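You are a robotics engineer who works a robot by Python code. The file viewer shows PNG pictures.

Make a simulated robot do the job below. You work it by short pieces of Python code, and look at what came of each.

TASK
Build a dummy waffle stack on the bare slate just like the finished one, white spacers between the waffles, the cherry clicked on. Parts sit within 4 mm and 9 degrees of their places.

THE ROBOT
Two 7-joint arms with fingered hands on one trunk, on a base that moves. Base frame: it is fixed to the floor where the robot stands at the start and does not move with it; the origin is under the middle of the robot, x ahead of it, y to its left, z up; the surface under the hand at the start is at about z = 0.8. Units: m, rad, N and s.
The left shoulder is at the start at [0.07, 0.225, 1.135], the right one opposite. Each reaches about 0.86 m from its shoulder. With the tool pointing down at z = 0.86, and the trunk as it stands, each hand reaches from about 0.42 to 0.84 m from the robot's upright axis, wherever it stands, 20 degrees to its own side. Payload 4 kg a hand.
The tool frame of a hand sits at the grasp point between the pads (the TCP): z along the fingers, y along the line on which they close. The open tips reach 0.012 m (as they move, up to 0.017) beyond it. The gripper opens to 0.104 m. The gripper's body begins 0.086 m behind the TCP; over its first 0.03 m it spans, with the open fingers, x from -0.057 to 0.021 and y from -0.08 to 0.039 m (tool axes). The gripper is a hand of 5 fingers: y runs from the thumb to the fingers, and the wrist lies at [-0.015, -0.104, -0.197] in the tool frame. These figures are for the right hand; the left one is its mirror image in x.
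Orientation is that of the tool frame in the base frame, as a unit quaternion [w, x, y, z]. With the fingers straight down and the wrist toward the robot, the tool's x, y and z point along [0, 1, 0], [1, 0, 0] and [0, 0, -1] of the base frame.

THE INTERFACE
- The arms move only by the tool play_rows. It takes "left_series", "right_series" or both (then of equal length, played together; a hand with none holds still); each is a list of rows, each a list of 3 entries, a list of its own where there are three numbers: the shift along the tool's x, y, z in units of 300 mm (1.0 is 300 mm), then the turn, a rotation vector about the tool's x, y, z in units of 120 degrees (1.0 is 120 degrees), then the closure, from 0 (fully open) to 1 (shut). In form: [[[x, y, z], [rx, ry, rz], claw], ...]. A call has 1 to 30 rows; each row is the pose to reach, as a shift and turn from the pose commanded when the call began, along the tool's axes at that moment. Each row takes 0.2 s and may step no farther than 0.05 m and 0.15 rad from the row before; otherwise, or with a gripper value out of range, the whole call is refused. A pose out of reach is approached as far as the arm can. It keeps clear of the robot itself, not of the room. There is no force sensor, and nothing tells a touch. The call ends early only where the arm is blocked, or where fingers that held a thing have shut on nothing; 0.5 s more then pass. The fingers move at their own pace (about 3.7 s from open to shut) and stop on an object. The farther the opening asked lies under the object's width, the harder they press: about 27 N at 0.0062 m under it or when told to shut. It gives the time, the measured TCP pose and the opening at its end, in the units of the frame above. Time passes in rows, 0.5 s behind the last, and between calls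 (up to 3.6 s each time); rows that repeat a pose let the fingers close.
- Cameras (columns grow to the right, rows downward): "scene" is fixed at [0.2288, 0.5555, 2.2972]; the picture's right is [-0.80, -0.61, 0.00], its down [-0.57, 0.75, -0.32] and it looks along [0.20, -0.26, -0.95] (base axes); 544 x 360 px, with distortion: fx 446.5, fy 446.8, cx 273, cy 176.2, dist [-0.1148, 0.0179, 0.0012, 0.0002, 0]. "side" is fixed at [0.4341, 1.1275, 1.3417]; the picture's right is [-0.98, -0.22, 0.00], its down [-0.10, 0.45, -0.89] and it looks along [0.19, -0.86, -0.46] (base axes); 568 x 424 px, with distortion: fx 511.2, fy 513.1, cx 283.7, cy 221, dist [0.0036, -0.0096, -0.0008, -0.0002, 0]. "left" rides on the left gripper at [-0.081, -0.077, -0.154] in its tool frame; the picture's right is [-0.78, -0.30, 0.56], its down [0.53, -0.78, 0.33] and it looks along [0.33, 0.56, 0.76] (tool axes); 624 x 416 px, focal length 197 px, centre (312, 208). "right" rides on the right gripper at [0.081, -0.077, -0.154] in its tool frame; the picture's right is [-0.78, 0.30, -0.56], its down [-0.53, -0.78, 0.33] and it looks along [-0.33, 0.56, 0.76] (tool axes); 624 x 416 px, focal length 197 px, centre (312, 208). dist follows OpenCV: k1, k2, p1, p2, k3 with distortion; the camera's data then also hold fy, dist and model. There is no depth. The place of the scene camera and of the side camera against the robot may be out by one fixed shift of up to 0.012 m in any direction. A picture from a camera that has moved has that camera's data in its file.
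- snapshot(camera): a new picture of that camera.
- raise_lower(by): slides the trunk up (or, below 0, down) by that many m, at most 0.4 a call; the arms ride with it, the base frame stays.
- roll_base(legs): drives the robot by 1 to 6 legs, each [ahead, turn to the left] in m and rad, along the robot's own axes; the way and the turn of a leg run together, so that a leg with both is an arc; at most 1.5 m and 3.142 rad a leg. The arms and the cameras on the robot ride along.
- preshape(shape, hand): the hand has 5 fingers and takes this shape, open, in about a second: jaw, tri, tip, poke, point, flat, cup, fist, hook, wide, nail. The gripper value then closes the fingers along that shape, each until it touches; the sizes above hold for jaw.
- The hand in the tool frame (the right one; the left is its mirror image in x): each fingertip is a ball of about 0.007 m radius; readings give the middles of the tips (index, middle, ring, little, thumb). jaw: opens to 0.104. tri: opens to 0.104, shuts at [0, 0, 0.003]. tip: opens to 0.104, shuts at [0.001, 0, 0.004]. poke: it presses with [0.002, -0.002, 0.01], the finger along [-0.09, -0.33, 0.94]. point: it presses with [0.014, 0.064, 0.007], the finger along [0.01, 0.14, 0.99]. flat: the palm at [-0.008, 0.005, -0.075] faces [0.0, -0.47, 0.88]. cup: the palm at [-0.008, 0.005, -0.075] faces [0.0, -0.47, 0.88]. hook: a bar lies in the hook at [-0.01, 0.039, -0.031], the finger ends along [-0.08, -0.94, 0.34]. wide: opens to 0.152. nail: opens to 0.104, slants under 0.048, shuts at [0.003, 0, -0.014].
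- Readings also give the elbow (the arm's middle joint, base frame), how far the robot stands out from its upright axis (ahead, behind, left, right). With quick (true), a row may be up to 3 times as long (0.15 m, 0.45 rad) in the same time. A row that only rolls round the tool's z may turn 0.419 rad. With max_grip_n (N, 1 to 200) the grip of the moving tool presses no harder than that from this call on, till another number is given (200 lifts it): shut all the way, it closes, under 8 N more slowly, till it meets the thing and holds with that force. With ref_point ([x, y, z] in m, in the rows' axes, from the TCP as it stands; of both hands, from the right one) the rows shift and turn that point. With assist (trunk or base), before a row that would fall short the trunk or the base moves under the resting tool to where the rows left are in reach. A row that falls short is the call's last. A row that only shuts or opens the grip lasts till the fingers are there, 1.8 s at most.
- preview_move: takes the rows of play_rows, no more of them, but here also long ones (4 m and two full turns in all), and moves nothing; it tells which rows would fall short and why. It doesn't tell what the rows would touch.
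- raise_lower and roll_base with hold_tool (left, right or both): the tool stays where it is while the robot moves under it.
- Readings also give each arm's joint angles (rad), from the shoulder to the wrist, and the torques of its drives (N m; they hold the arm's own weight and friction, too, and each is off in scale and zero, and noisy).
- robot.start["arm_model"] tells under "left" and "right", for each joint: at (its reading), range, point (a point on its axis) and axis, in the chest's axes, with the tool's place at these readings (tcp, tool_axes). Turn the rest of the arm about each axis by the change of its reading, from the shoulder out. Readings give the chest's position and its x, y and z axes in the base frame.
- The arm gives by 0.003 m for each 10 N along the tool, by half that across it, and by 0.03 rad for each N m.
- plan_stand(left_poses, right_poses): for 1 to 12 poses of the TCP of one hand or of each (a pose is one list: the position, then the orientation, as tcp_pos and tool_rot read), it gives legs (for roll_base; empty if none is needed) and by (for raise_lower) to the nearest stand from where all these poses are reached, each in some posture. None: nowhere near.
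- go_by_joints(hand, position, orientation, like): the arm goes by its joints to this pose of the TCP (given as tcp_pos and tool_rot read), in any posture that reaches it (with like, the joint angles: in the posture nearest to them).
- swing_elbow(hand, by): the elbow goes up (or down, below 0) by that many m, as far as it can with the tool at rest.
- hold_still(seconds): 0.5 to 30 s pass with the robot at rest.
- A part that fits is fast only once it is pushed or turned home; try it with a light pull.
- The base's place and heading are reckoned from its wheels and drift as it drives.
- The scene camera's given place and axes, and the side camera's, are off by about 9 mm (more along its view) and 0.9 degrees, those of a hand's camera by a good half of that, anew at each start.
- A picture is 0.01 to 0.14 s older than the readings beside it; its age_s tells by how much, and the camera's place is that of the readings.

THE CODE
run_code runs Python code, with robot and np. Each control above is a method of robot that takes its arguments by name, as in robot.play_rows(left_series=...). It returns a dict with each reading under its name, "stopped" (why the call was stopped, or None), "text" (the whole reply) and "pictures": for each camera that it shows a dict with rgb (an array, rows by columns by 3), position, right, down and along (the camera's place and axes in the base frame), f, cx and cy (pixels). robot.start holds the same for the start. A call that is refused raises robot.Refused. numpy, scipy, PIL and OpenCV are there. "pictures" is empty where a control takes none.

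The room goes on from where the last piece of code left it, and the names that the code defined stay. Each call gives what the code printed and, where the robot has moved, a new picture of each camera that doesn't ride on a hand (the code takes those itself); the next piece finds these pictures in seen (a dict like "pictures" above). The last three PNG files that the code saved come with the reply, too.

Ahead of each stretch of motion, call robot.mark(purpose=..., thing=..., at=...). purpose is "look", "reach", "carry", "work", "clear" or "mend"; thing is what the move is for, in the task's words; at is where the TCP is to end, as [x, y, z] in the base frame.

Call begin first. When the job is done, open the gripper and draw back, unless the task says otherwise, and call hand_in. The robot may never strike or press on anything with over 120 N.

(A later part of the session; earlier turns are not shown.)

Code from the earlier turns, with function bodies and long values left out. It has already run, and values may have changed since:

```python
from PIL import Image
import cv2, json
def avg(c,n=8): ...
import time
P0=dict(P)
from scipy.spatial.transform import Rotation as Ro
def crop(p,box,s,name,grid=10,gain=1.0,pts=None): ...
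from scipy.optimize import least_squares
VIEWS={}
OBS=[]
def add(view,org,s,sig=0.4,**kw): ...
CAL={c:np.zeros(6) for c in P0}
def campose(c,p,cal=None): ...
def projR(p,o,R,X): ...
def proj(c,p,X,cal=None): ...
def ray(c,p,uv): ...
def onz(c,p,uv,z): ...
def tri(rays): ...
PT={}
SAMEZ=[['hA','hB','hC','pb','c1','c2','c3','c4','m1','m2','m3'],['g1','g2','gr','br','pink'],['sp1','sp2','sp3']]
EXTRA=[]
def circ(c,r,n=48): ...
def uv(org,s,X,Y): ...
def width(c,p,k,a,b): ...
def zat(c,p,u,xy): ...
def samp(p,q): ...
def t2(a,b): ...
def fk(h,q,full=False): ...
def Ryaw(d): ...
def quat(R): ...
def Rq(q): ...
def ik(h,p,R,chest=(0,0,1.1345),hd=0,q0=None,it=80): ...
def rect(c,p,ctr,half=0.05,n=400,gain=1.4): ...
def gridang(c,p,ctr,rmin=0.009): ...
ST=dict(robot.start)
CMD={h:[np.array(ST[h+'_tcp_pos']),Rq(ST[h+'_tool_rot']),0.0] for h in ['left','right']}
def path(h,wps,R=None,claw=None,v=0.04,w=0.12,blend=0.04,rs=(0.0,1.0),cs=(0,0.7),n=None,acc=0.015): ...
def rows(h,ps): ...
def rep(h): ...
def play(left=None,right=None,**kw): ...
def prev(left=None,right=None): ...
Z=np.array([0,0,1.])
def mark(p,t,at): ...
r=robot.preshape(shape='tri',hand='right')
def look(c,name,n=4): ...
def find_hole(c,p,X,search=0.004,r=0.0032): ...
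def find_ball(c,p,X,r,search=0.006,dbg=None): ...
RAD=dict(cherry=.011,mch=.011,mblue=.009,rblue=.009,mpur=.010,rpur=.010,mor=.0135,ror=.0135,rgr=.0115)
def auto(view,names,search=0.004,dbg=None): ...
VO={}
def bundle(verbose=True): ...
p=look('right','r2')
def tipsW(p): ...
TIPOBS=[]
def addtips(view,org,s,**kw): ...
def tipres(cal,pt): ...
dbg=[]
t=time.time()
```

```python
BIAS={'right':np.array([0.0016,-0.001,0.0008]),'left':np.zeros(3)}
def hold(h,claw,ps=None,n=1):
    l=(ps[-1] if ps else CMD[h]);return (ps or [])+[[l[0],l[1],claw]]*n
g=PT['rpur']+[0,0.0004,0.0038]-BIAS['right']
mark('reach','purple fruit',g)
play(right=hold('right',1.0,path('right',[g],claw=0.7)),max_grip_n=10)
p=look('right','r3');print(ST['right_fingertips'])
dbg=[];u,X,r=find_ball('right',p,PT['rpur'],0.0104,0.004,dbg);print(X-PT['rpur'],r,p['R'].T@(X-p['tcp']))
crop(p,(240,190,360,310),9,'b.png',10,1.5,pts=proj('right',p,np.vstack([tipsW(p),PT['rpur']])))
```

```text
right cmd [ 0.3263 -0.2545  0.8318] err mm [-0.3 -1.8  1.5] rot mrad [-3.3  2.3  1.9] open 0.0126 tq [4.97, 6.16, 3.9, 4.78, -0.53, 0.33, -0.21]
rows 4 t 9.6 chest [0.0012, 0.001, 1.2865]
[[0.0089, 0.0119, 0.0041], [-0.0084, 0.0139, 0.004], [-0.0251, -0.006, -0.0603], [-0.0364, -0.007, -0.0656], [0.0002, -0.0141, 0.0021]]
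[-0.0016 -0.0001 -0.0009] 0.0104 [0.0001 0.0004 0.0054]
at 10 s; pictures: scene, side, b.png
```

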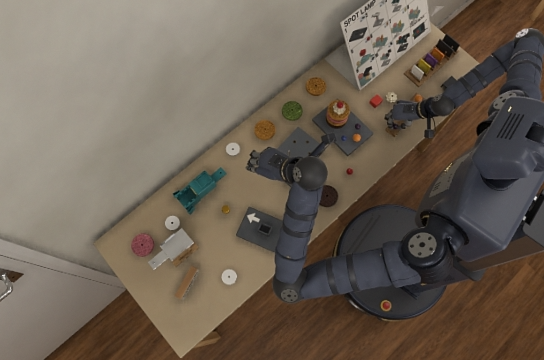

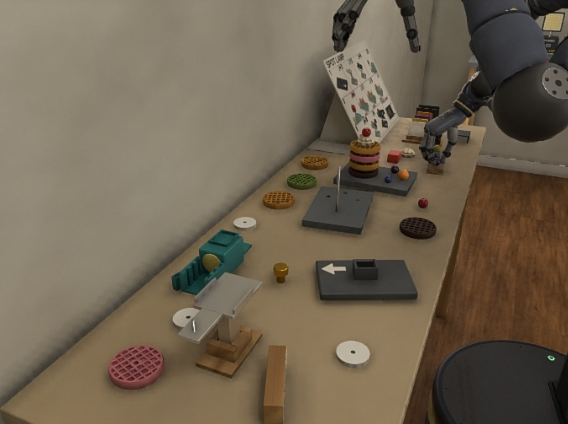

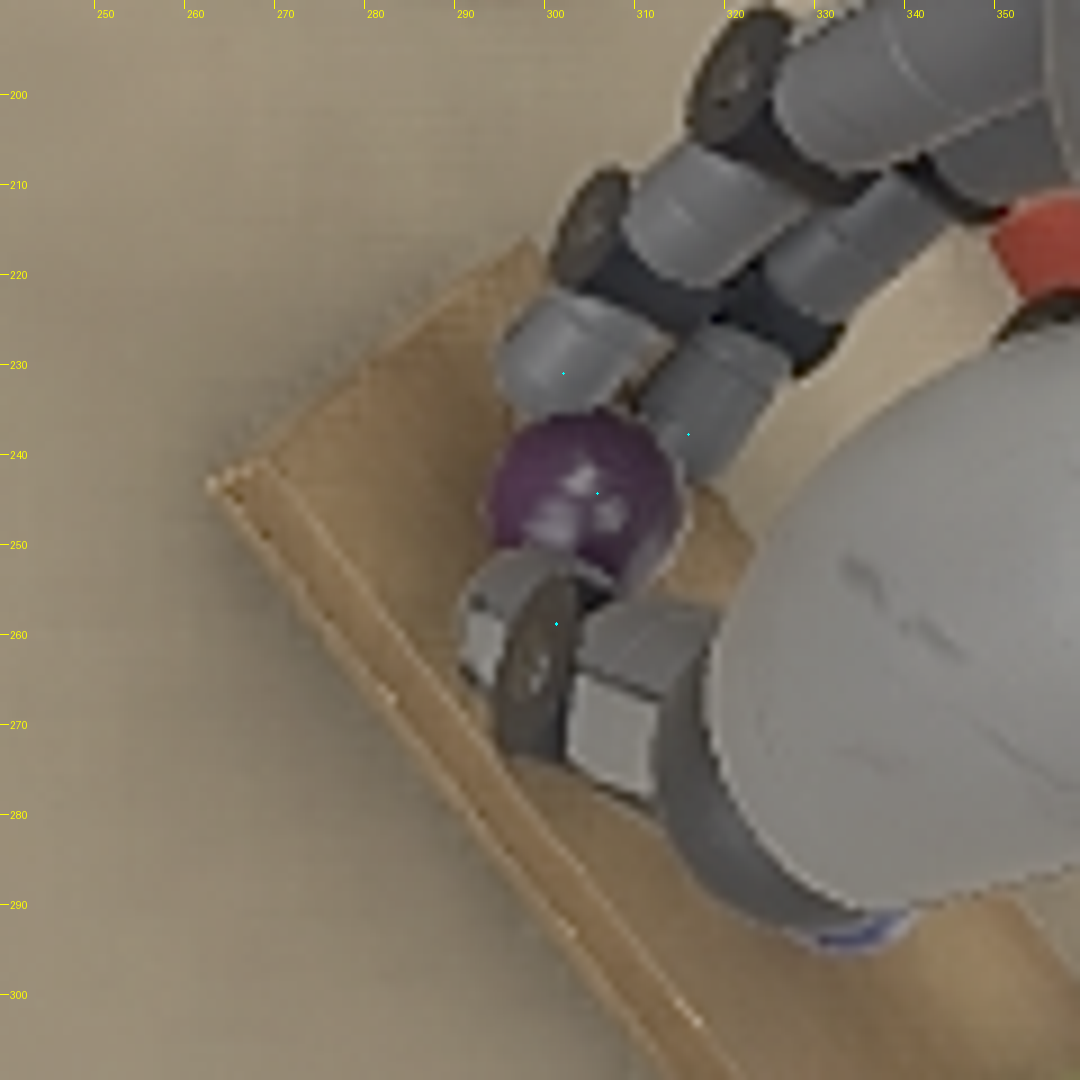

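```python
mark('carry','purple fruit',PT['hA']+0.014*Z)
play(right=path('right',[CMD['right'][0]+0.045*Z],acc=0.006,v=0.015))
p=look('right','r4');print(ST['right_fingertips'])
s=look('side','s4')
def inhand_ball(p,r,z=0.005,h='right'):
    dbg=[];u,X,rr=find_ball(h,p,p['tcp']+p['R']@[0,0.001,z],r,0.004,dbg);return u,p['R'].T@(X-p['tcp']),rr
print(inhand_ball(p,0.0104))
crop(p,(240,190,360,310),9,'b.png',10,1.5,pts=proj('right',p,np.vstack([tipsW(p),PT['rpur']])))
crop(s,(405,120,465,180),16,'a.png',10,1.5,pts=proj('side',s,np.vstack([tipsW(p),PT['rpur']])))
```

```text
right cmd [ 0.3263 -0.2545  0.8768] err mm [ 0.7  1.9 -2. ] rot mrad [-4.4  0.7  3.6] open 0.0111 tq [5.31, 6.49, 4.21, 4.78, -0.56, 0.44, -0.2]
rows 5 t 11.0 chest [0.0012, 0.0009, 1.2865]
[[0.0095, 0.0118, 0.0043], [-0.0084, 0.0139, 0.004], [-0.0244, -0.0042, -0.0661], [-0.0368, -0.0055, -0.0705], [0.0002, -0.0141, 0.0021]]
(array([304.2591, 245.9659]), array([-0.0013,  0.    ,  0.0049]), np.float64(0.010746666666666667))
at 11 s; pictures: scene, side, b.png, a.png
```

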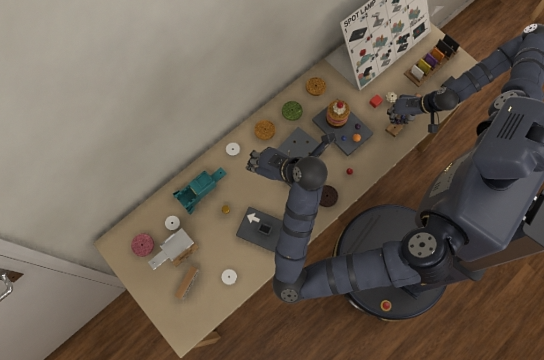

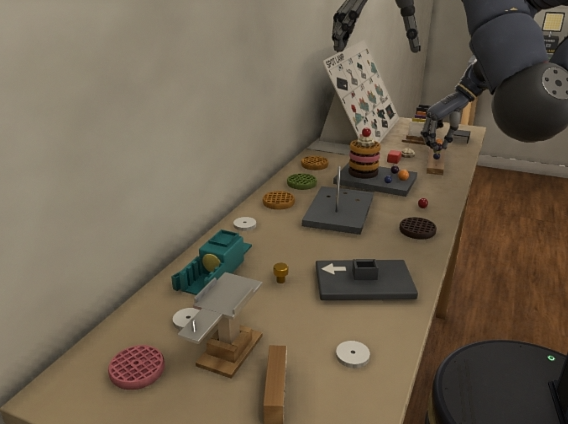

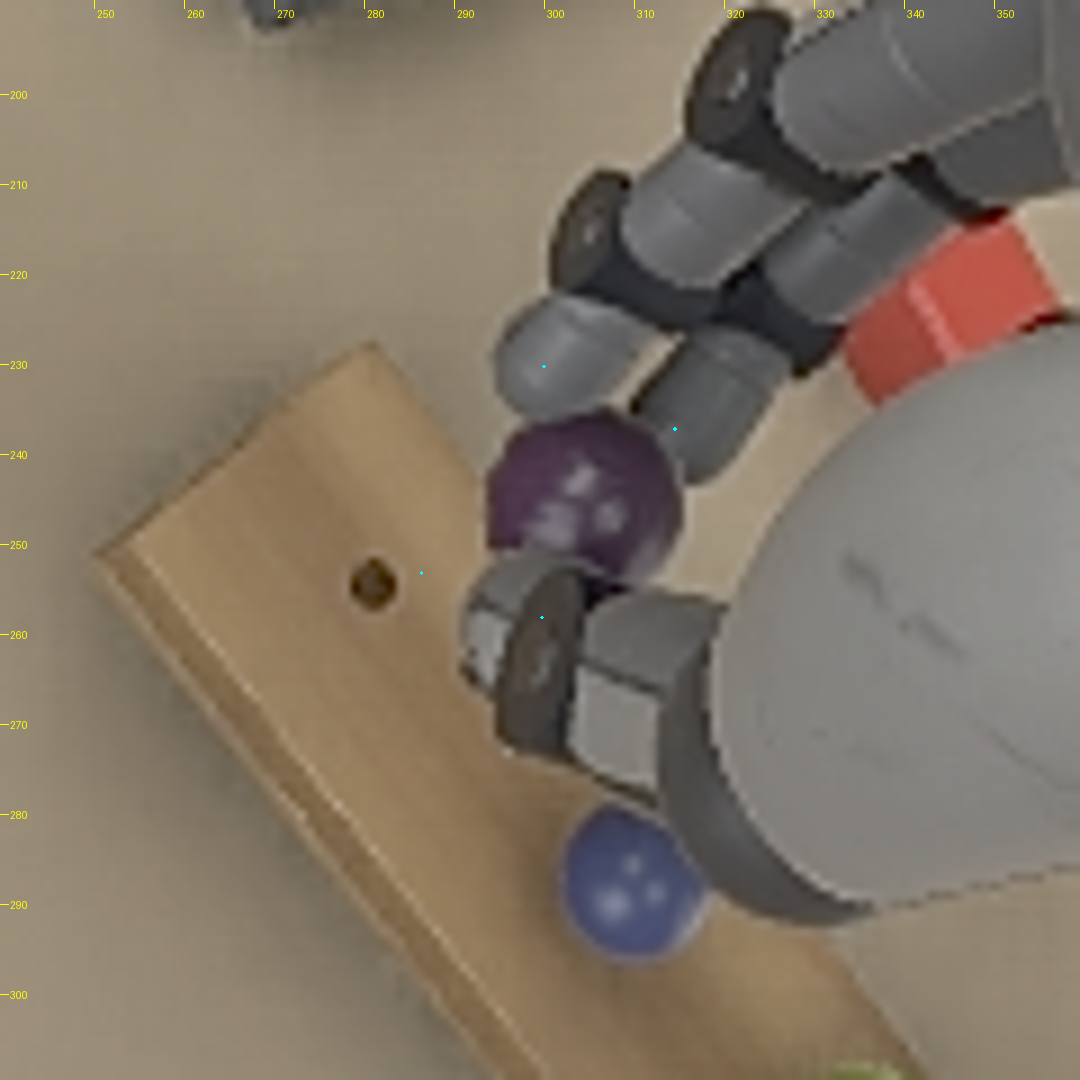

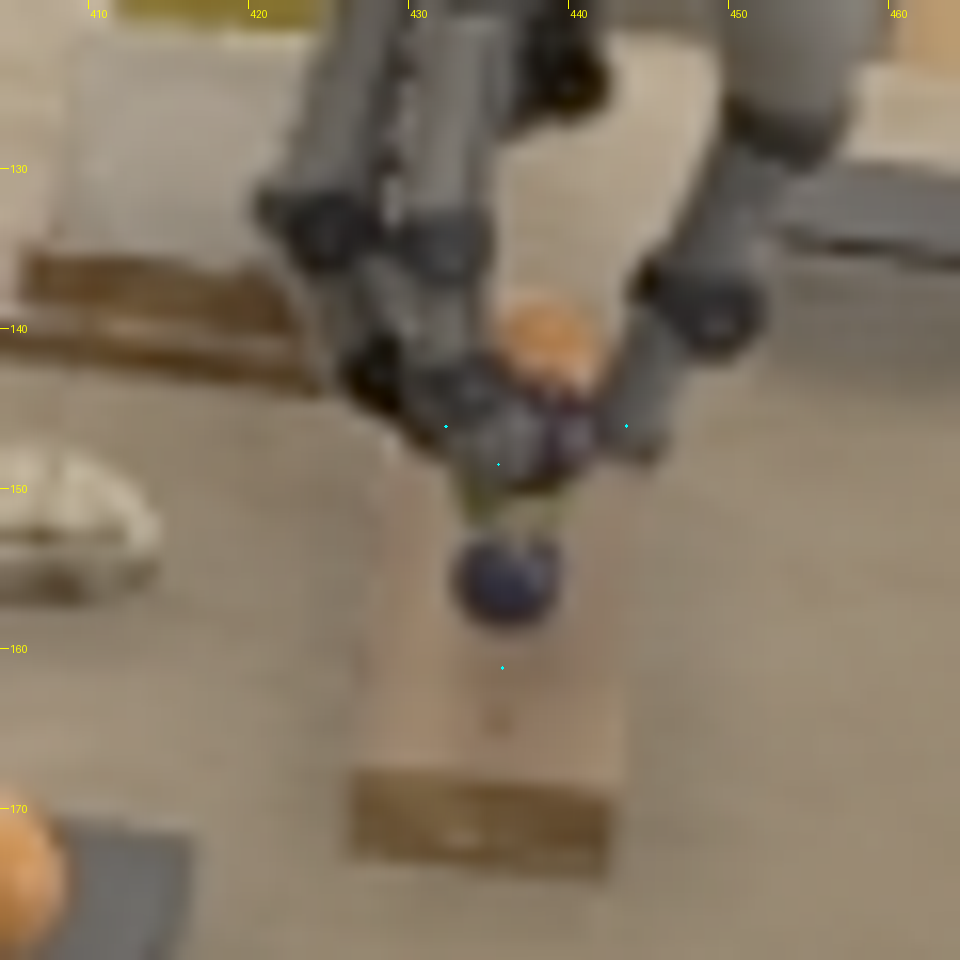

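```python
for v in ['r1','r2','r3','r4']:
    p=VIEWS[v][1];o,R=campose('right',p,np.zeros(6))
    print(v,p['R'].T@(o-p['tcp']),p['cmd'][1].T@(o-p['cmd'][0]),Ro.from_matrix(p['R'].T@R).as_rotvec(),Ro.from_matrix(p['cmd'][1].T@R).as_rotvec())
r=robot.snapshot(camera='right');print(r.keys());print(r['text']);print(ST['right_tcp_pos'],ST['right_tool_rot'])
print(fk('right',ST['right_joint angles'])[0]+ST['chest position'],CMD['right'][0])
for h in CMD:
    p=robot.start['pictures'].get(h,P0[h]);o,R=campose(h,p,np.zeros(6));Rt=Rq(robot.start[h+'_tool_rot']);print(Rt.T@(o-robot.start[h+'_tcp_pos']),Ro.from_matrix(Rt.T@R).as_rotvec())
```

```text
r1 [ 0.0839 -0.0768 -0.1529] [ 0.0826 -0.0766 -0.1537] [-0.6729  0.6706  2.5085] [-0.6729  0.6706  2.5085]
r2 [ 0.081  -0.0773 -0.1537] [ 0.0796 -0.0756 -0.1544] [-0.6744  0.6754  2.5069] [-0.6766  0.6718  2.502 ]
r3 [ 0.0829 -0.077  -0.1536] [ 0.0816 -0.0776 -0.1552] [-0.6746  0.6745  2.5051] [-0.6753  0.6698  2.5028]
r4 [ 0.0818 -0.0773 -0.1551] [ 0.0837 -0.0759 -0.1529] [-0.6748  0.6742  2.5063] [-0.677   0.6707  2.5015]
dict_keys(['stopped', 'text', 'taken', 'pictures'])
taken
[0.327, -0.2526, 0.8748] [0.001, 0.572, 0.82, -0.002]
[ 0.328  -0.252   0.8766] [ 0.3263 -0.2545  0.8768]
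[-0.0822 -0.0786 -0.1537] [-0.6724 -0.6756 -2.5044]
[ 0.0817 -0.0769 -0.1541] [-0.6745  0.6714  2.506 ]
at 11 s; pictures: none, as the robot has not moved
```

```python
print([robot.snapshot(camera='right')['pictures']['right']['position'] for i in range(3)],VIEWS['r4'][1]['position'])
for v in ['r3','r4']: auto(v,['hB','cherry','mblue','mor','mpur','mch','rgr','ror'],0.005)
def resect(v,sp=0.003,sr=0.002):
    c,p=VIEWS[v];ob=[o for o in OBS if o[0]==v and o[1] in PT];X=np.array([PT[o[1]] for o in ob]);U=np.array([o[2] for o in ob]);sg=np.array([[o[3]] for o in ob])
    s=least_squares(lambda x:np.r_[((proj(c,p,X,CAL[c]+x)-U)/sg).ravel(),x[:3]/sp,x[3:]/sr],np.zeros(6),x_scale=.001,loss='soft_l1',f_scale=2)
    return s.x,dict(zip([o[1] for o in ob],np.round(proj(c,p,X,CAL[c]+s.x)-U,1).tolist()))
for v in ['r1','r2','r3','r4']:
    p=VIEWS[v][1];x,e=resect(v);o,R=campose('right',p,x)
    print(v,'true-given',R@x[:3]*1000,x[3:]*1000,'true in cmd',p['cmd'][1].T@(o-p['cmd'][0]),'true in read',p['R'].T@(o-p['tcp']));print(e)
crop(VIEWS['r3'][1],(0,0,624,416),2,'a.png',20,1.3)
```

```text
[array([ 0.2263, -0.2018,  1.0297]), array([ 0.2263, -0.2018,  1.0297]), array([ 0.2263, -0.2018,  1.0297])] [ 0.2263 -0.2018  1.0297]
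r3 hB[-1.   0.3]0.9375 cherry[-2.1 -0.1]0.0117 mblue[-1.4  0.2]0.0096 mor[-1.5  0.3]0.0140 mpur[-1.2  0.3]0.0107 mch[-1.4  0.2]0.0117 rgr[-1.4  0.8]0.0122 ror[-1.5  1.4]0.0138 
r4 hB[-0.4 -0.2]0.9646 cherry[-2.2 -1.2]0.0115 mblue[-1.4 -0.6]0.0096 mor[-1.4 -0.6]0.0140 mpur[-1.1 -0.5]0.0107 mch[-1.1 -0.9]0.0118 rgr[-1.2  0.2]0.0122 ror[-1.3  0.3]0.0142 
r1 true-given [ 0.2567 -1.0743  0.1496] [ 0.1444 -0.4168 -0.7855] true in cmd [ 0.0815 -0.0763 -0.1538] true in read [ 0.0828 -0.0765 -0.153 ]
{'sp1': [-0.1, 0.2], 'sp2': [0.0, -0.1], 'g1': [-0.0, 0.2], 'gr': [-0.1, 0.0], 'hA': [-0.1, -0.0], 'hB': [-0.2, -0.1], 'hC': [-0.1, -0.1], 'br': [-0.0, -0.1], 'cherry': [0.1, 0.0], 'cream': [-0.0, 0.0], 'mor': [0.1, 0.1], 'mpur': [0.1, -0.0], 'mch': [0.1, -0.0], 'rpur': [0.1, -0.0], 'rblue': [0.0, -0.0], 'ror': [0.0, 0.0]}
r2 true-given [ 0.0489  0.3334 -0.0807] [-1.097   0.1276  0.1284] true in cmd [ 0.0799 -0.0754 -0.1543] true in read [ 0.0813 -0.0771 -0.1536]
{'hA': [-0.0, 0.1], 'hB': [0.5, 0.4], 'hC': [0.1, -0.1], 'cherry': [-0.2, -0.0], 'mblue': [-0.1, -0.0], 'mor': [-0.1, -0.0], 'mpur': [-0.1, -0.0], 'mch': [-0.0, -0.0], 'rpur': [-0.1, 0.0], 'rgr': [0.0, -0.0], 'ror': [0.1, -0.1]}
r3 true-given [ 1.5177 -0.7697  0.5265] [ 0.9337  0.4543 -0.4771] true in cmd [ 0.0803 -0.0764 -0.1557] true in read [ 0.0817 -0.0759 -0.1542]
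{'hB': [-0.0, -0.1], 'cherry': [0.0, 0.1], 'mblue': [0.0, 0.0], 'mor': [-0.0, -0.1], 'mpur': [-0.1, 0.0], 'mch': [0.1, -0.0], 'rgr': [-0.1, 0.2], 'ror': [0.1, -0.2]}
r4 true-given [ 1.1874 -1.6497 -0.1058] [ 0.9125  0.2086 -0.5145] true in cmd [ 0.0818 -0.0754 -0.1528] true in read [ 0.0799 -0.0767 -0.1549]
{'hB': [-0.6, -0.4], 'cherry': [0.2, 0.2], 'mblue': [0.1, -0.0], 'mor': [0.0, -0.0], 'mpur': [-0.1, 0.0], 'mch': [0.1, 0.1], 'rgr': [-0.1, -0.0], 'ror': [0.1, 0.1]}
at 11 s; pictures: a.png
```

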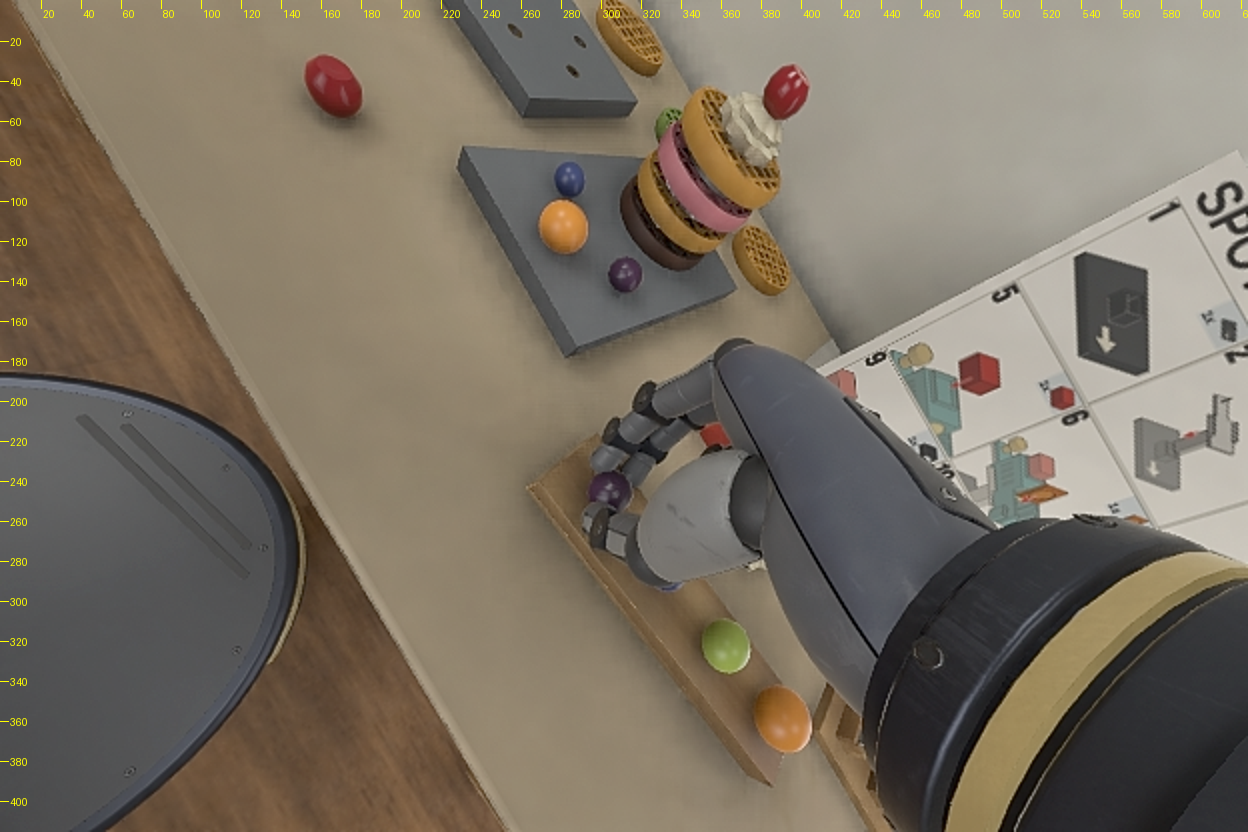

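```python
CT={'right':(np.array([0.0813,-0.0772,-0.154]),Ro.from_rotvec([-0.6742,0.6735,2.5063]).as_matrix()),'left':(np.array([-0.0813,-0.0772,-0.154]),Ro.from_rotvec([-0.6742,-0.6735,-2.5063]).as_matrix())}
def setpose(p,o,R): p['position']=o;p['right'],p['down'],p['along']=R.T
def fuse(c,p):
    if p.get('fused'):return
    o,R=campose(c,p,np.zeros(6));o2=p['tcp']+p['R']@CT[c][0];R2=p['R']@CT[c][1]
    setpose(p,(o+o2)/2,Ro.from_matrix([R,R2]).mean().as_matrix());p['fused']=True
for h in CMD:
    p=P0[h];p['tcp']=np.array(robot.start[h+'_tcp_pos']);p['R']=Rq(robot.start[h+'_tool_rot']);p['tips']=np.array(robot.start[h+'_fingertips'])
for v,(c,p) in VIEWS.items():
    if c in CMD: fuse(c,p)
_look=look
def look(c,name,n=4):
    p=_look(c,name,n)
    if c in CMD: fuse(c,p);p['h']=c
    return p
for v,(c,p) in VIEWS.items(): p['h']=c
def toolpose(p):
    c=p['h'];o,R=campose(c,p,np.zeros(6));Rt=R@CT[c][1].T;return o-Rt@CT[c][0],Rt
def tipsW(p):
    t,R=toolpose(p);return t+p['tips']@R.T
def refined(v,x=None):
    c,p=VIEWS[v];q=dict(p);setpose(q,*campose(c,p,VO[v] if x is None else x));return q
TIPOBS.clear();addtips('r2',(240,190),9,i=(606,246),m=(718,320),t=(497,750));addtips('r4',(240,190),9,i=(551,365))
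import inspect
SIGV=np.array([.0007,.0007,.0007,.0012,.0012,.0012])
def bundle(verbose=True):
    cnt={}
    for o in OBS: cnt[o[1]]=cnt.get(o[1],0)+1
    names=sorted(k for k in cnt if cnt[k]>1);cams=list(CAL)
    for k in names:
        if k not in PT: PT[k]=tri([ray(*VIEWS[v],uv_) for v,kk,uv_,_ in OBS if kk==k])
    byv={}
    for o in OBS:
        if o[1] in names: byv.setdefault(o[0],[]).append(o)
    ob=[o for v in byv for o in byv[v]];hv=[v for v in byv if VIEWS[v][0] in CMD];n0=24+3*len(names)
    x0=np.concatenate([CAL[c] for c in cams]+[PT[k] for k in names]+[VO.get(v,np.zeros(6)) for v in hv])
    base={v:campose(*VIEWS[v],np.zeros(6)) for v in byv}
    UV={v:(np.array([o[2] for o in x]),np.array([[o[3]] for o in x])) for v,x in byv.items()}
    def un(x): return {c:x[6*i:6*i+6] for i,c in enumerate(cams)},{k:x[24+3*i:27+3*i] for i,k in enumerate(names)},{v:x[n0+6*i:n0+6*i+6] for i,v in enumerate(hv)}
    def res(x):
        cal,pt,vo=un(x);r=[]
        for v,os_ in byv.items():
            c,p=VIEWS[v];k=cal[c]+vo.get(v,0);o,R=base[v]
            r.append(((projR(p,o+R@k[:3],R@cv2.Rodrigues(k[3:].copy())[0],np.array([pt[o_[1]] for o_ in os_]))-UV[v][0])/UV[v][1]).ravel())
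        for c in cams: r.append(cal[c]/([.008,.008,.012,.01,.01,.01] if c in('scene','side') else [.004,.004,.005,.007,.007,.007]))
        for v in hv: r.append(vo[v]/SIGV/VIEWS[v][1].get('loose',1))
        for g in SAMEZ:
            z=np.array([pt[k][2] for k in g if k in pt]);r.append((z-z.mean())/0.0003)
        r.append((pt['pt'][:2]-pt['pb'][:2])/0.0002)
        for f in EXTRA: r.append(f(cal,pt))
        return np.concatenate(r)
    s=least_squares(res,x0,x_scale=0.001,loss='soft_l1',f_scale=2)
    cal,pt,vo=un(s.x);CAL.update(cal);PT.update(pt);VO.update(vo)
    sc,sp,_=un(np.sqrt(np.diag(np.linalg.inv(s.jac.T@s.jac))));r=res(s.x)
    if verbose:
        for c in cams[2:]: print(c,np.round(cal[c]*1000,1),np.round(sc[c]*1000,1))
        for k in names:
            if verbose is True or k in verbose: print(k,np.round(pt[k],4),np.round(sp[k]*1000,1))
        print('rms',np.sqrt(np.mean(r[:2*len(ob)]**2)))
        for i,o in enumerate(ob):
            if np.linalg.norm(r[2*i:2*i+2])>2.5: print('big',o[:2],r[2*i:2*i+2]*o[3])
auto('r4',['rblue'])
bundle(['hA','rpur','rblue','ror'])
ps=path('right',[[0.39,-0.05,0.90],[0.53,0.0,0.895],PT['hA']+0.045*Z],Ryaw(10),blend=0.07)
prev(right=ps)
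play(right=ps)
p=look('right','r5');s=look('side','s5',8)
def allpts(p): return proj(p['h'],p,np.array([x for x in PT.values() if (x-p['position'])@p['along']>0.05]))
crop(p,(0,0,624,416),2,'a.png',20,1.3,pts=allpts(p))
crop(p,(240,190,360,310),9,'b.png',10,1.5,pts=allpts(p))
crop(s,(300,150,360,210),16,'c.png',10,1.5,pts=proj('side',s,np.vstack([tipsW(p),PT['hA']])))
```

```text
r4 rblue[-1.6  0.3]0.0092 
left [ 0.3  7.3 -5.2 -0.   4.  -1.9] [1.9 1.9 2.  3.2 3.  2.8]
right [  5.1  -1.9  -1.3 -11.5   0.9 -10. ] [0.6 0.7 2.1 2.  2.8 2.4]
hA [0.5844 0.0141 0.8196] [1.5 1.2 1.8]
rblue [ 0.3236 -0.3057  0.827 ] [1.2 1.  2. ]
ror [ 0.3178 -0.4055  0.832 ] [1.3 1.3 2.1]
rpur [ 0.3267 -0.2555  0.8286] [1.2 0.9 2. ]
rms 0.3202347837364298
big ('r2', 'hB') [0.695  0.5782]
13 every row is in reach
right fingertips at the last pose, as now bent (base frame): [[0.594, 0.025, 0.861], [0.6, 0.008, 0.861], [0.585, -0.011, 0.931], [0.586, -0.023, 0.935], [0.57, 0.012, 0.862]]
right cmd [0.5844 0.0141 0.8646] err mm [-189.   -84.7   32.7] rot mrad [-2.   6.9 96.5] open 0.0 tq [10.47, 0.04, 5.25, 4.95, -0.78, 0.35, -0.24]
rows 13 t 12.6 chest [0.0003, 0.0015, 1.2847]
STOPPED time_s: 12.6
left_tcp_pos: [0.4878, 0.2487, 1.2018]
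left_tool_rot: [-0.001, 0.707, 0.707, -0.001]
left_opening: 0.1037
left_shape: jaw
left_fingertips: [[-0.006, 0.0582, 0.0029], [0.0113, 0.0587, 0.0037], [0.0276, 0.0599, -0.0003], [0.0433, 0.0569, -0.0196], [-0.0004, -0.0593, 0.0019]]
left_joint angles: [1.014, 0.78, -0.422, 2.173, 0.967, -2.011, 0.782]
left_joint torques: [12.68, 1.94, 3.9, 0.12, -0.3, 0.7, 0.01]
left_elbow: [0.2834, 0.4491, 1.1716]
right_tcp_pos: [0.3954, -0.0706, 0.8973]
right_tool_rot: [-0.002, 0.605, 0.796, -0.003]
right_opening: 0.0
right_shape: tri
right_fingertips: [[0.0082, 0.0047, 0.0038], [-0.0083, 0.0041, 0.0033], [-0.0246, -0.0071, -0.0568], [-0.0358, -0.008, -0.0625], [0.0005, -0.0055, 0.0015]]
right_joint angles: [0.81, 0.7, -1.499, 2.232, 0.244, -1.388, 1.29]
right_joint torques: [10.47, 0.04, 5.25, 4.95, -0.78, 0.35, -0.24]
right_elbow: [0.2637, -0.4232, 1.1014]
right joints allow a turn about the tool's z of: [0.698, -4.363]
trunk travel left (down, up): [-0.78, 0.16]
robot x, y, heading: [0.002, -0.0019, -0.003]
stands out: [0.563, 0.27, 0.532, 0.486]
chest position: [0.0003, 0.0015, 1.2847]
chest axes: [[1.0, 0.0, -0.001], [0.0, 1.0, -0.0013], [0.001, 0.0013, 1.0]]
stopped in row 7 (right hand): the held thing left the tool; the commanded pose is now the measured one
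Traceback (most recent call last):
  File "code16", line 67, in <module>
    play(right=ps)
    ~~~~^^^^^^^^^^
  File "code8", line 57, in play
    if r['stopped']: print('STOPPED',r['text']); raise RuntimeError('stopped')
                                                 ^^^^^^^^^^^^^^^^^^^^^^^^^^^^^
RuntimeError: stopped
at 13 s; pictures: scene, side
```

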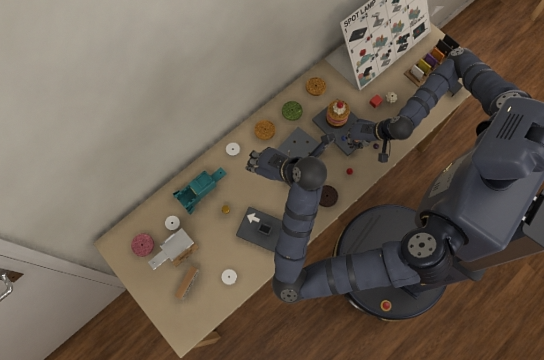

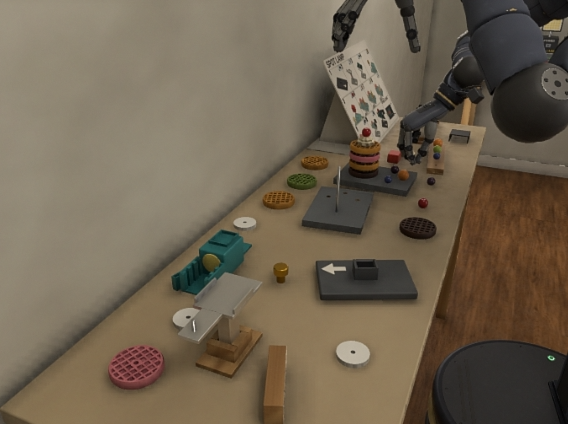

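```python
def sync(h): CMD[h]=[np.array(ST[h+'_tcp_pos']),Rq(ST[h+'_tool_rot']),CMD[h][2]]
sync('right')
p=look('right','r5');s=look('side','s5',8);sc=look('scene','c5',8)
def allpts(p): return proj(p['h'],p,np.array([x for x in PT.values() if (x-p['position'])@p['along']>0.05]))
crop(p,(0,0,624,416),2,'a.png',20,1.3,pts=allpts(p))
crop(s,(400,145,460,215),15,'b.png',10,1.5)
crop(sc,(345,110,415,180),15,'c.png',10,1.5)
```

```text
at 13 s; pictures: a.png, b.png, c.png
```

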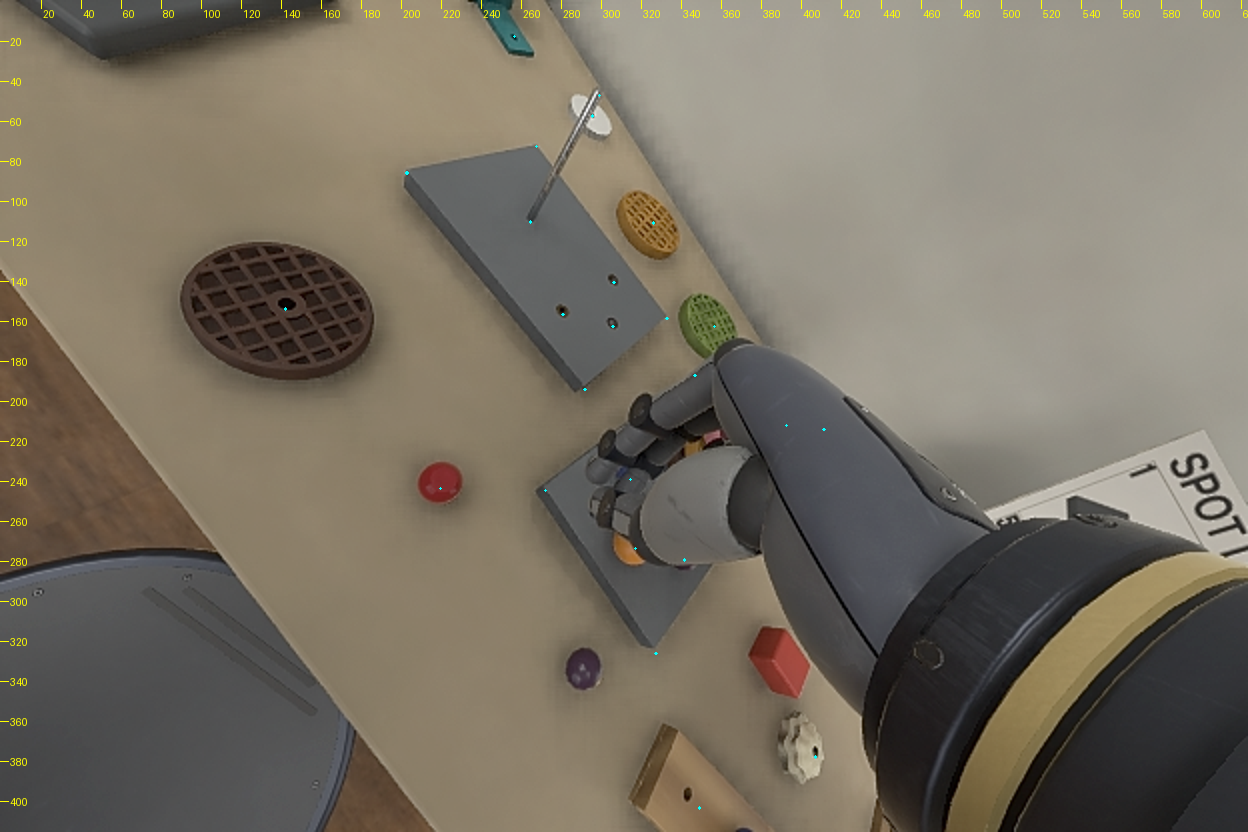

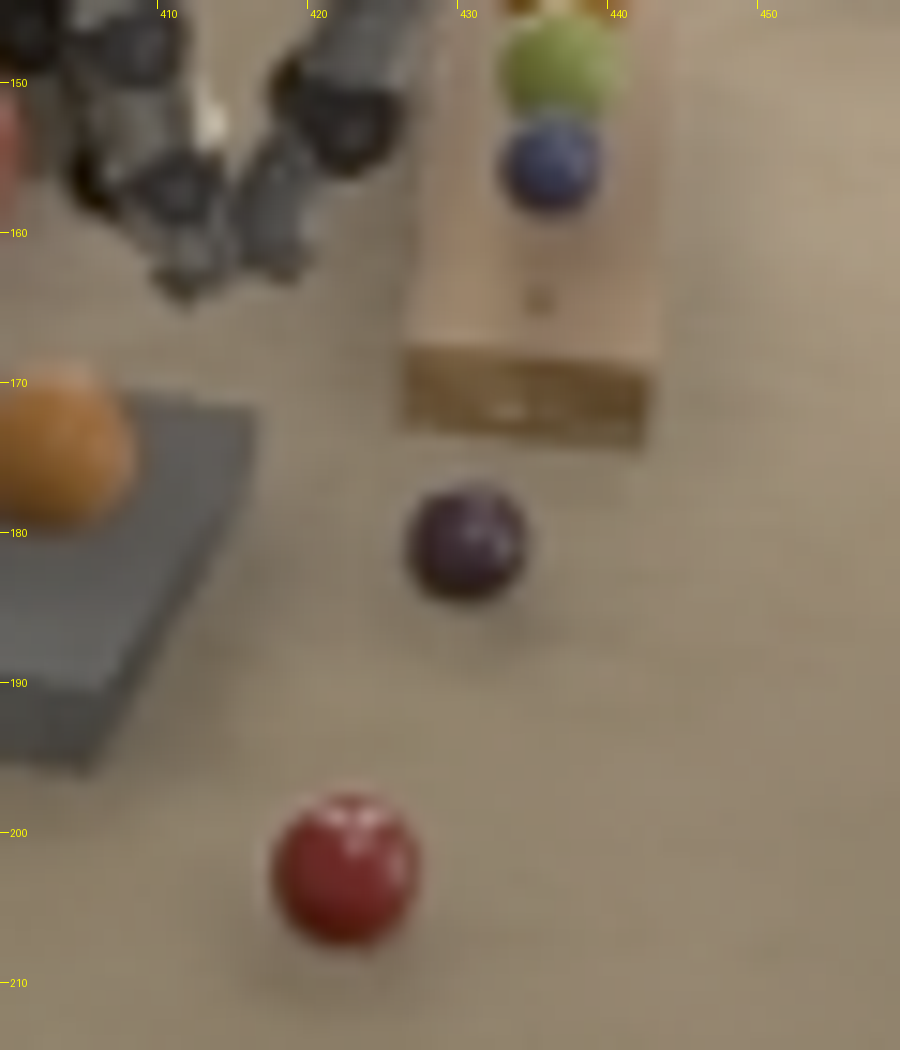

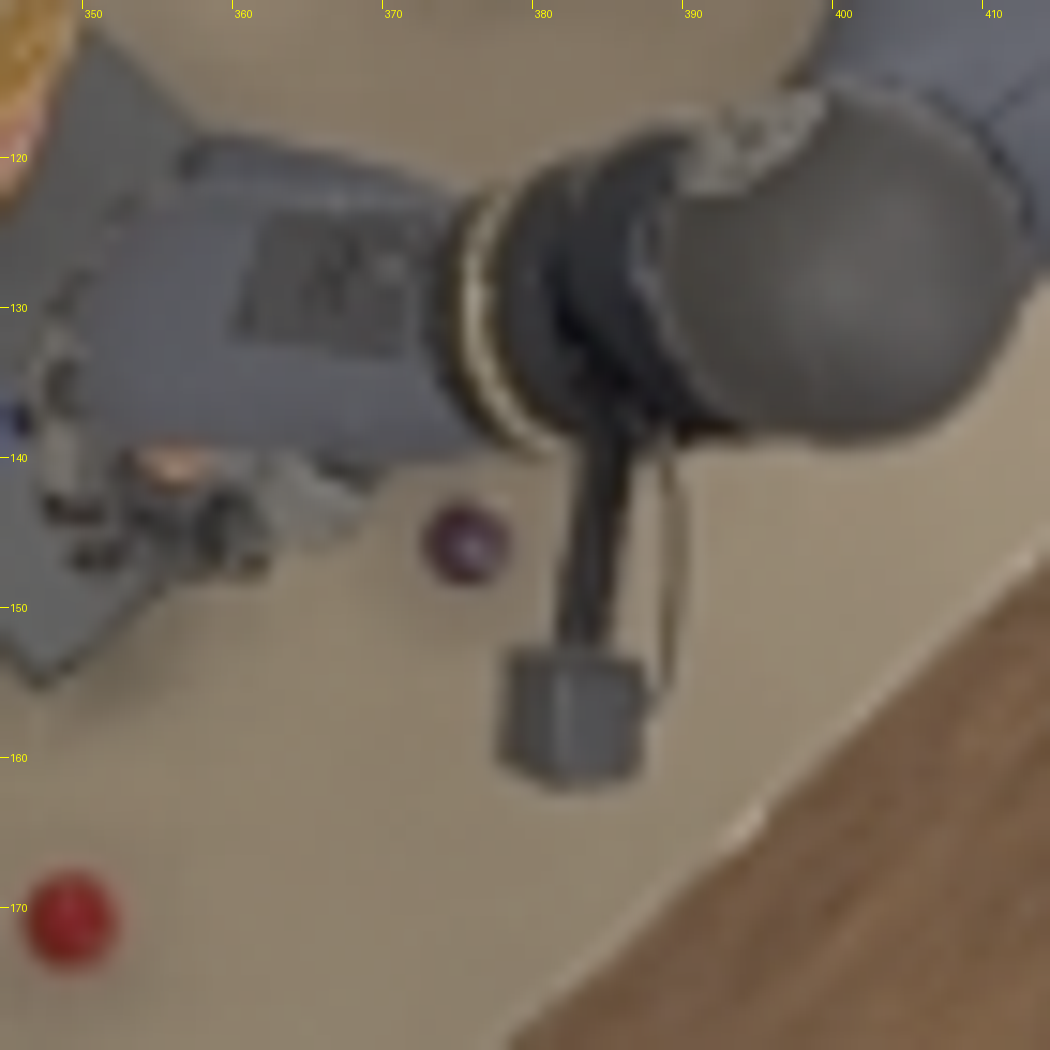

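```python
auto('r5',['hA','hB','hC','br','cherry','cream'],0.005)
bundle(['cream','hA'])
p=refined('r5');l=look('left','l5',8);s=look('side','s5',24);sc=look('scene','c5',24)
X=tri([ray('right',p,uv((0,0),2,583,668)),ray('side',s,uv((400,145),15,466,544)),ray('scene',sc,uv((345,110),15,467,544))]);print(X)
def zoom(p,X,half=0.03,n=420,gain=1.4,stretch=False,pts=None,rgb=None):
    c=p['h'];o,Rc=campose(c,p);d=np.array(X)-o;d/=np.linalg.norm(d)
    e1=np.cross(d,Z);e1/=np.linalg.norm(e1);e2=np.cross(d,e1)
    g=np.linspace(-half,half,n);B,A=np.meshgrid(g,g,indexing='ij')
    q=proj(c,p,np.array(X)+A.reshape(-1,1)*e1+B.reshape(-1,1)*e2).astype(np.float32)
    im=cv2.remap((p['rgb'] if rgb is None else rgb).astype(np.float32),q[:,0].reshape(n,n),q[:,1].reshape(n,n),cv2.INTER_CUBIC)
    if stretch: im=128+(im-np.median(im,axis=(0,1)))*stretch
    else: im=(np.clip(im,0,255)/255)**(1/gain)*255
    im=np.clip(im,0,255).astype(np.uint8)
    if pts is not None:
        D=np.linalg.norm(np.array(X)-o)
        for Y in np.atleast_2d(pts):
            w=(Y-o);w=w/(w@d)*D;cv2.circle(im,(int(round((w@e1+half)/(2*half)*(n-1))),int(round((w@e2+half)/(2*half)*(n-1)))),1,(0,255,255),-1)
    return im
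def sheet(ims,name,nc=3):
    ims=list(ims)
    while len(ims)%nc: ims.append(np.zeros_like(ims[0]))
    Image.fromarray(np.vstack([np.hstack(ims[i:i+nc]) for i in range(0,len(ims),nc)])).save(name)
def look(c,name,n=4):
    p=_look(c,name,n);p['h']=c
    if c in CMD: fuse(c,p)
    return p
for v,(c,q) in VIEWS.items(): q['h']=c
sheet([zoom(q,X) for q in [p,s,sc]]+[zoom(q,X,stretch=5) for q in [p,s,sc]],'a.png')
p4=refined('r4');t,R=toolpose(p4);B=t+R@[0,0,0.005]
sheet([zoom(p4,B),zoom(VIEWS['s4'][1],B),zoom(s,B),zoom(p4,B,stretch=4),zoom(s,B,rgb=128+3*(VIEWS['s4'][1]['rgb'].astype(float)-s['rgb']),gain=1),zoom(refined('r3'),PT['rpur'])],'b.png')
print(proj('left',l,X))
```

```text
r5 hA[-1.4 -2.4]0.8759 hB[ 1.  -0.8]0.7232 hC[-0.5 -2.1]1.0000 br[ 0.8 -2.6]1.0000 cherry[ 0.3 -3.2]0.0113 cream[ 0.1 -2.5]1.0000 
left [-0.3  6.9 -4.7  1.5  3.9 -0.7] [1.9 1.8 1.9 3.  3.  2.7]
right [  5.   -2.   -1.4 -11.9   1.9  -8.1] [0.6 0.7 2.1 2.  2.5 2.3]
cream [ 0.4035 -0.3596  0.8224] [1.3 1.6 2.5]
hA [0.5853 0.0146 0.8197] [1.4 1.1 1.8]
rms 0.45670042143296735
big ('r2', 'hB') [0.8002 0.7283]
big ('r5', 'hA') [1.1607 0.6464]
big ('r5', 'hB') [-0.9605 -0.8556]
[ 0.3416 -0.1533  0.8117]
[[718.3845 248.3291]]
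at 13 s; pictures: a.png, b.png
```

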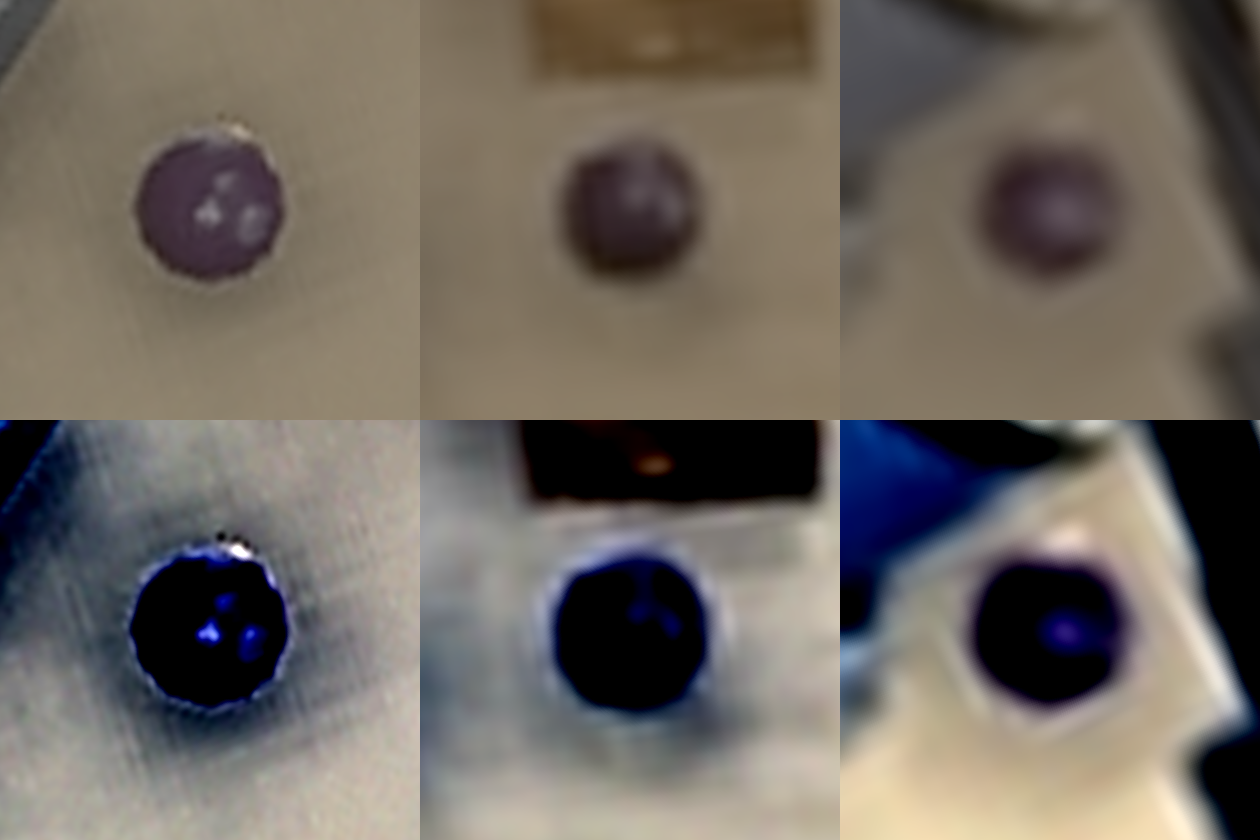

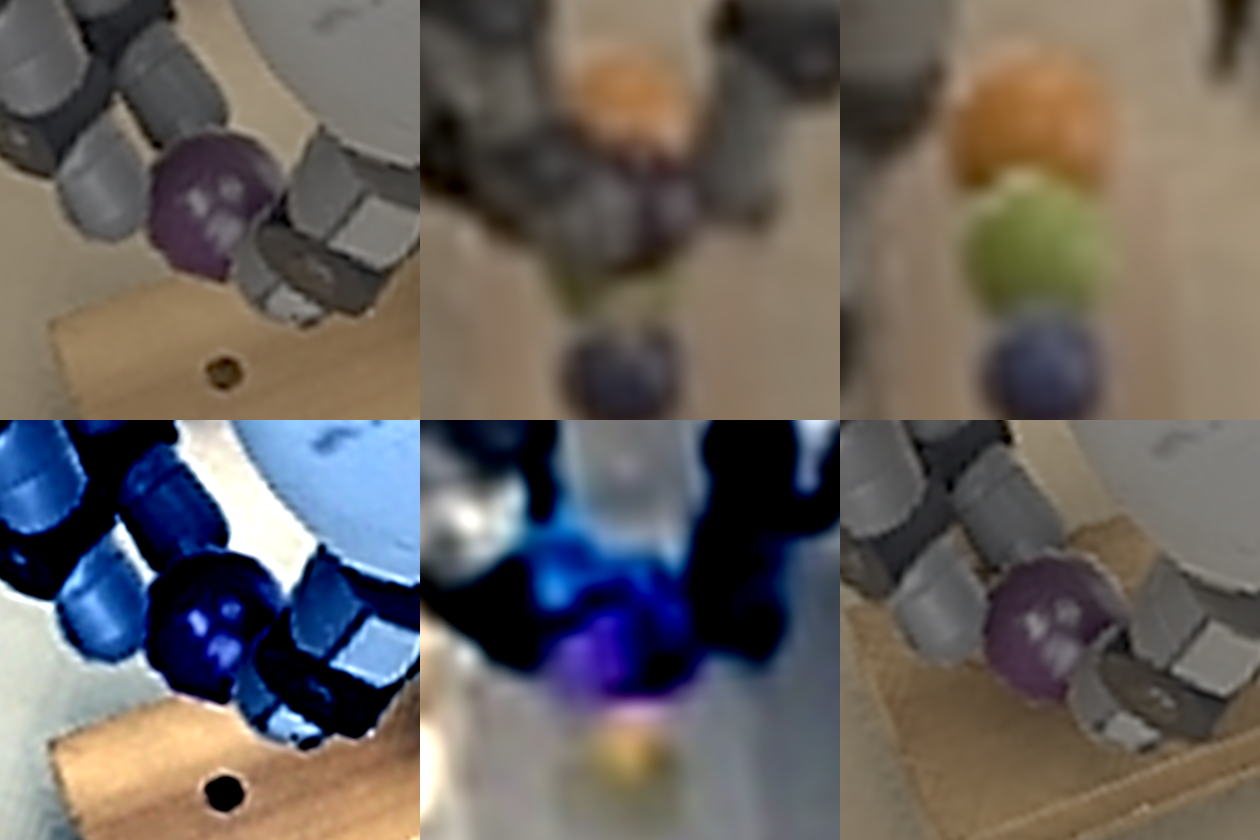

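```python
OBS[:]=[o for o in OBS if o[:2] not in [('r5','hA'),('r5','hB'),('r2','hB'),('r4','hB'),('r3','hB')]]
PT['fpur']=X;RAD['fpur']=0.0104
auto('r5',['fpur']);auto('s5',['fpur']);auto('c5',['fpur'])
g=PT['rblue']+0.035*Z
mark('reach','blue fruit',g)
play(right=path('right',[g+[0.005,0.03,0.02],g],Ryaw(15),0.68,cs=(0,0.5)))
p=look('right','r6');print(ST['right_fingertips'])
auto('r6',['cherry','mblue','mor','mpur','mch','rblue','ror','fpur'],0.005);bundle(['rblue','fpur'])
def where(v):
    p=refined(v);t,R=toolpose(p);h=p['h'];BIAS[h]=t-CMD[h][0];print('true tcp',t,'bias',np.round(BIAS[h]*1000,1),'rot',np.round(Ro.from_matrix(R@CMD[h][1].T).as_rotvec()*1000,1));return p,t,R
p,t,R=where('r6')
crop(p,(0,0,624,416),2,'a.png',20,1.3,pts=allpts(p))
sheet([zoom(p,PT['fpur']),zoom(p,PT['fpur'],stretch=4),zoom(p,t,0.05,pts=np.vstack([tipsW(p),PT['rblue']]))],'b.png')
```

```text
r5 fpur[ 0.1 -2.1]0.0106 
s5 fpur[0.1 0.1]0.0104 
c5 fpur[-0.   0.1]0.0102 
right cmd [ 0.3238 -0.3054  0.8616] err mm [-2.2 -0.4 -1.2] rot mrad [-2.   4.  -3.6] open 0.0317 tq [4.45, 7.31, 4.03, 4.45, -0.45, 0.26, -0.25]
rows 9 t 14.9 chest [0.0005, -0.0008, 1.2845]
[[0.0092, 0.0239, 0.0039], [-0.0086, 0.0242, 0.0035], [-0.025, -0.0068, -0.055], [-0.0359, -0.0094, -0.0618], [0.0002, -0.0255, 0.0032]]
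r6 cherry[1. 1.]0.0117 mblue[0.5 0.7]0.0096 mor[0.4 0.7]0.0140 mpur[0.4 0.7]0.0106 mch[0.3 0.8]0.0118 rblue[0.3 0.6]0.0099 ror[-0.   0.3]0.0142 fpur[0.7 0.6]0.0106 
left [-0.3  7.  -4.8  1.3  3.8 -1. ] [1.9 1.8 1.9 3.  3.  2.6]
right [  5.   -1.9  -1.5 -11.5   1.9  -8.5] [0.6 0.7 2.  1.9 2.5 2.1]
fpur [ 0.3415 -0.1536  0.8117] [1.2 0.8 1.8]
rblue [ 0.3238 -0.3058  0.8264] [1.2 0.9 2. ]
rms 0.281805674065243
true tcp [ 0.3214 -0.3055  0.8609] bias [-2.4 -0.  -0.7] rot [-2.2  3.6 -2.5]
at 15 s; pictures: scene, side, a.png, b.png
```

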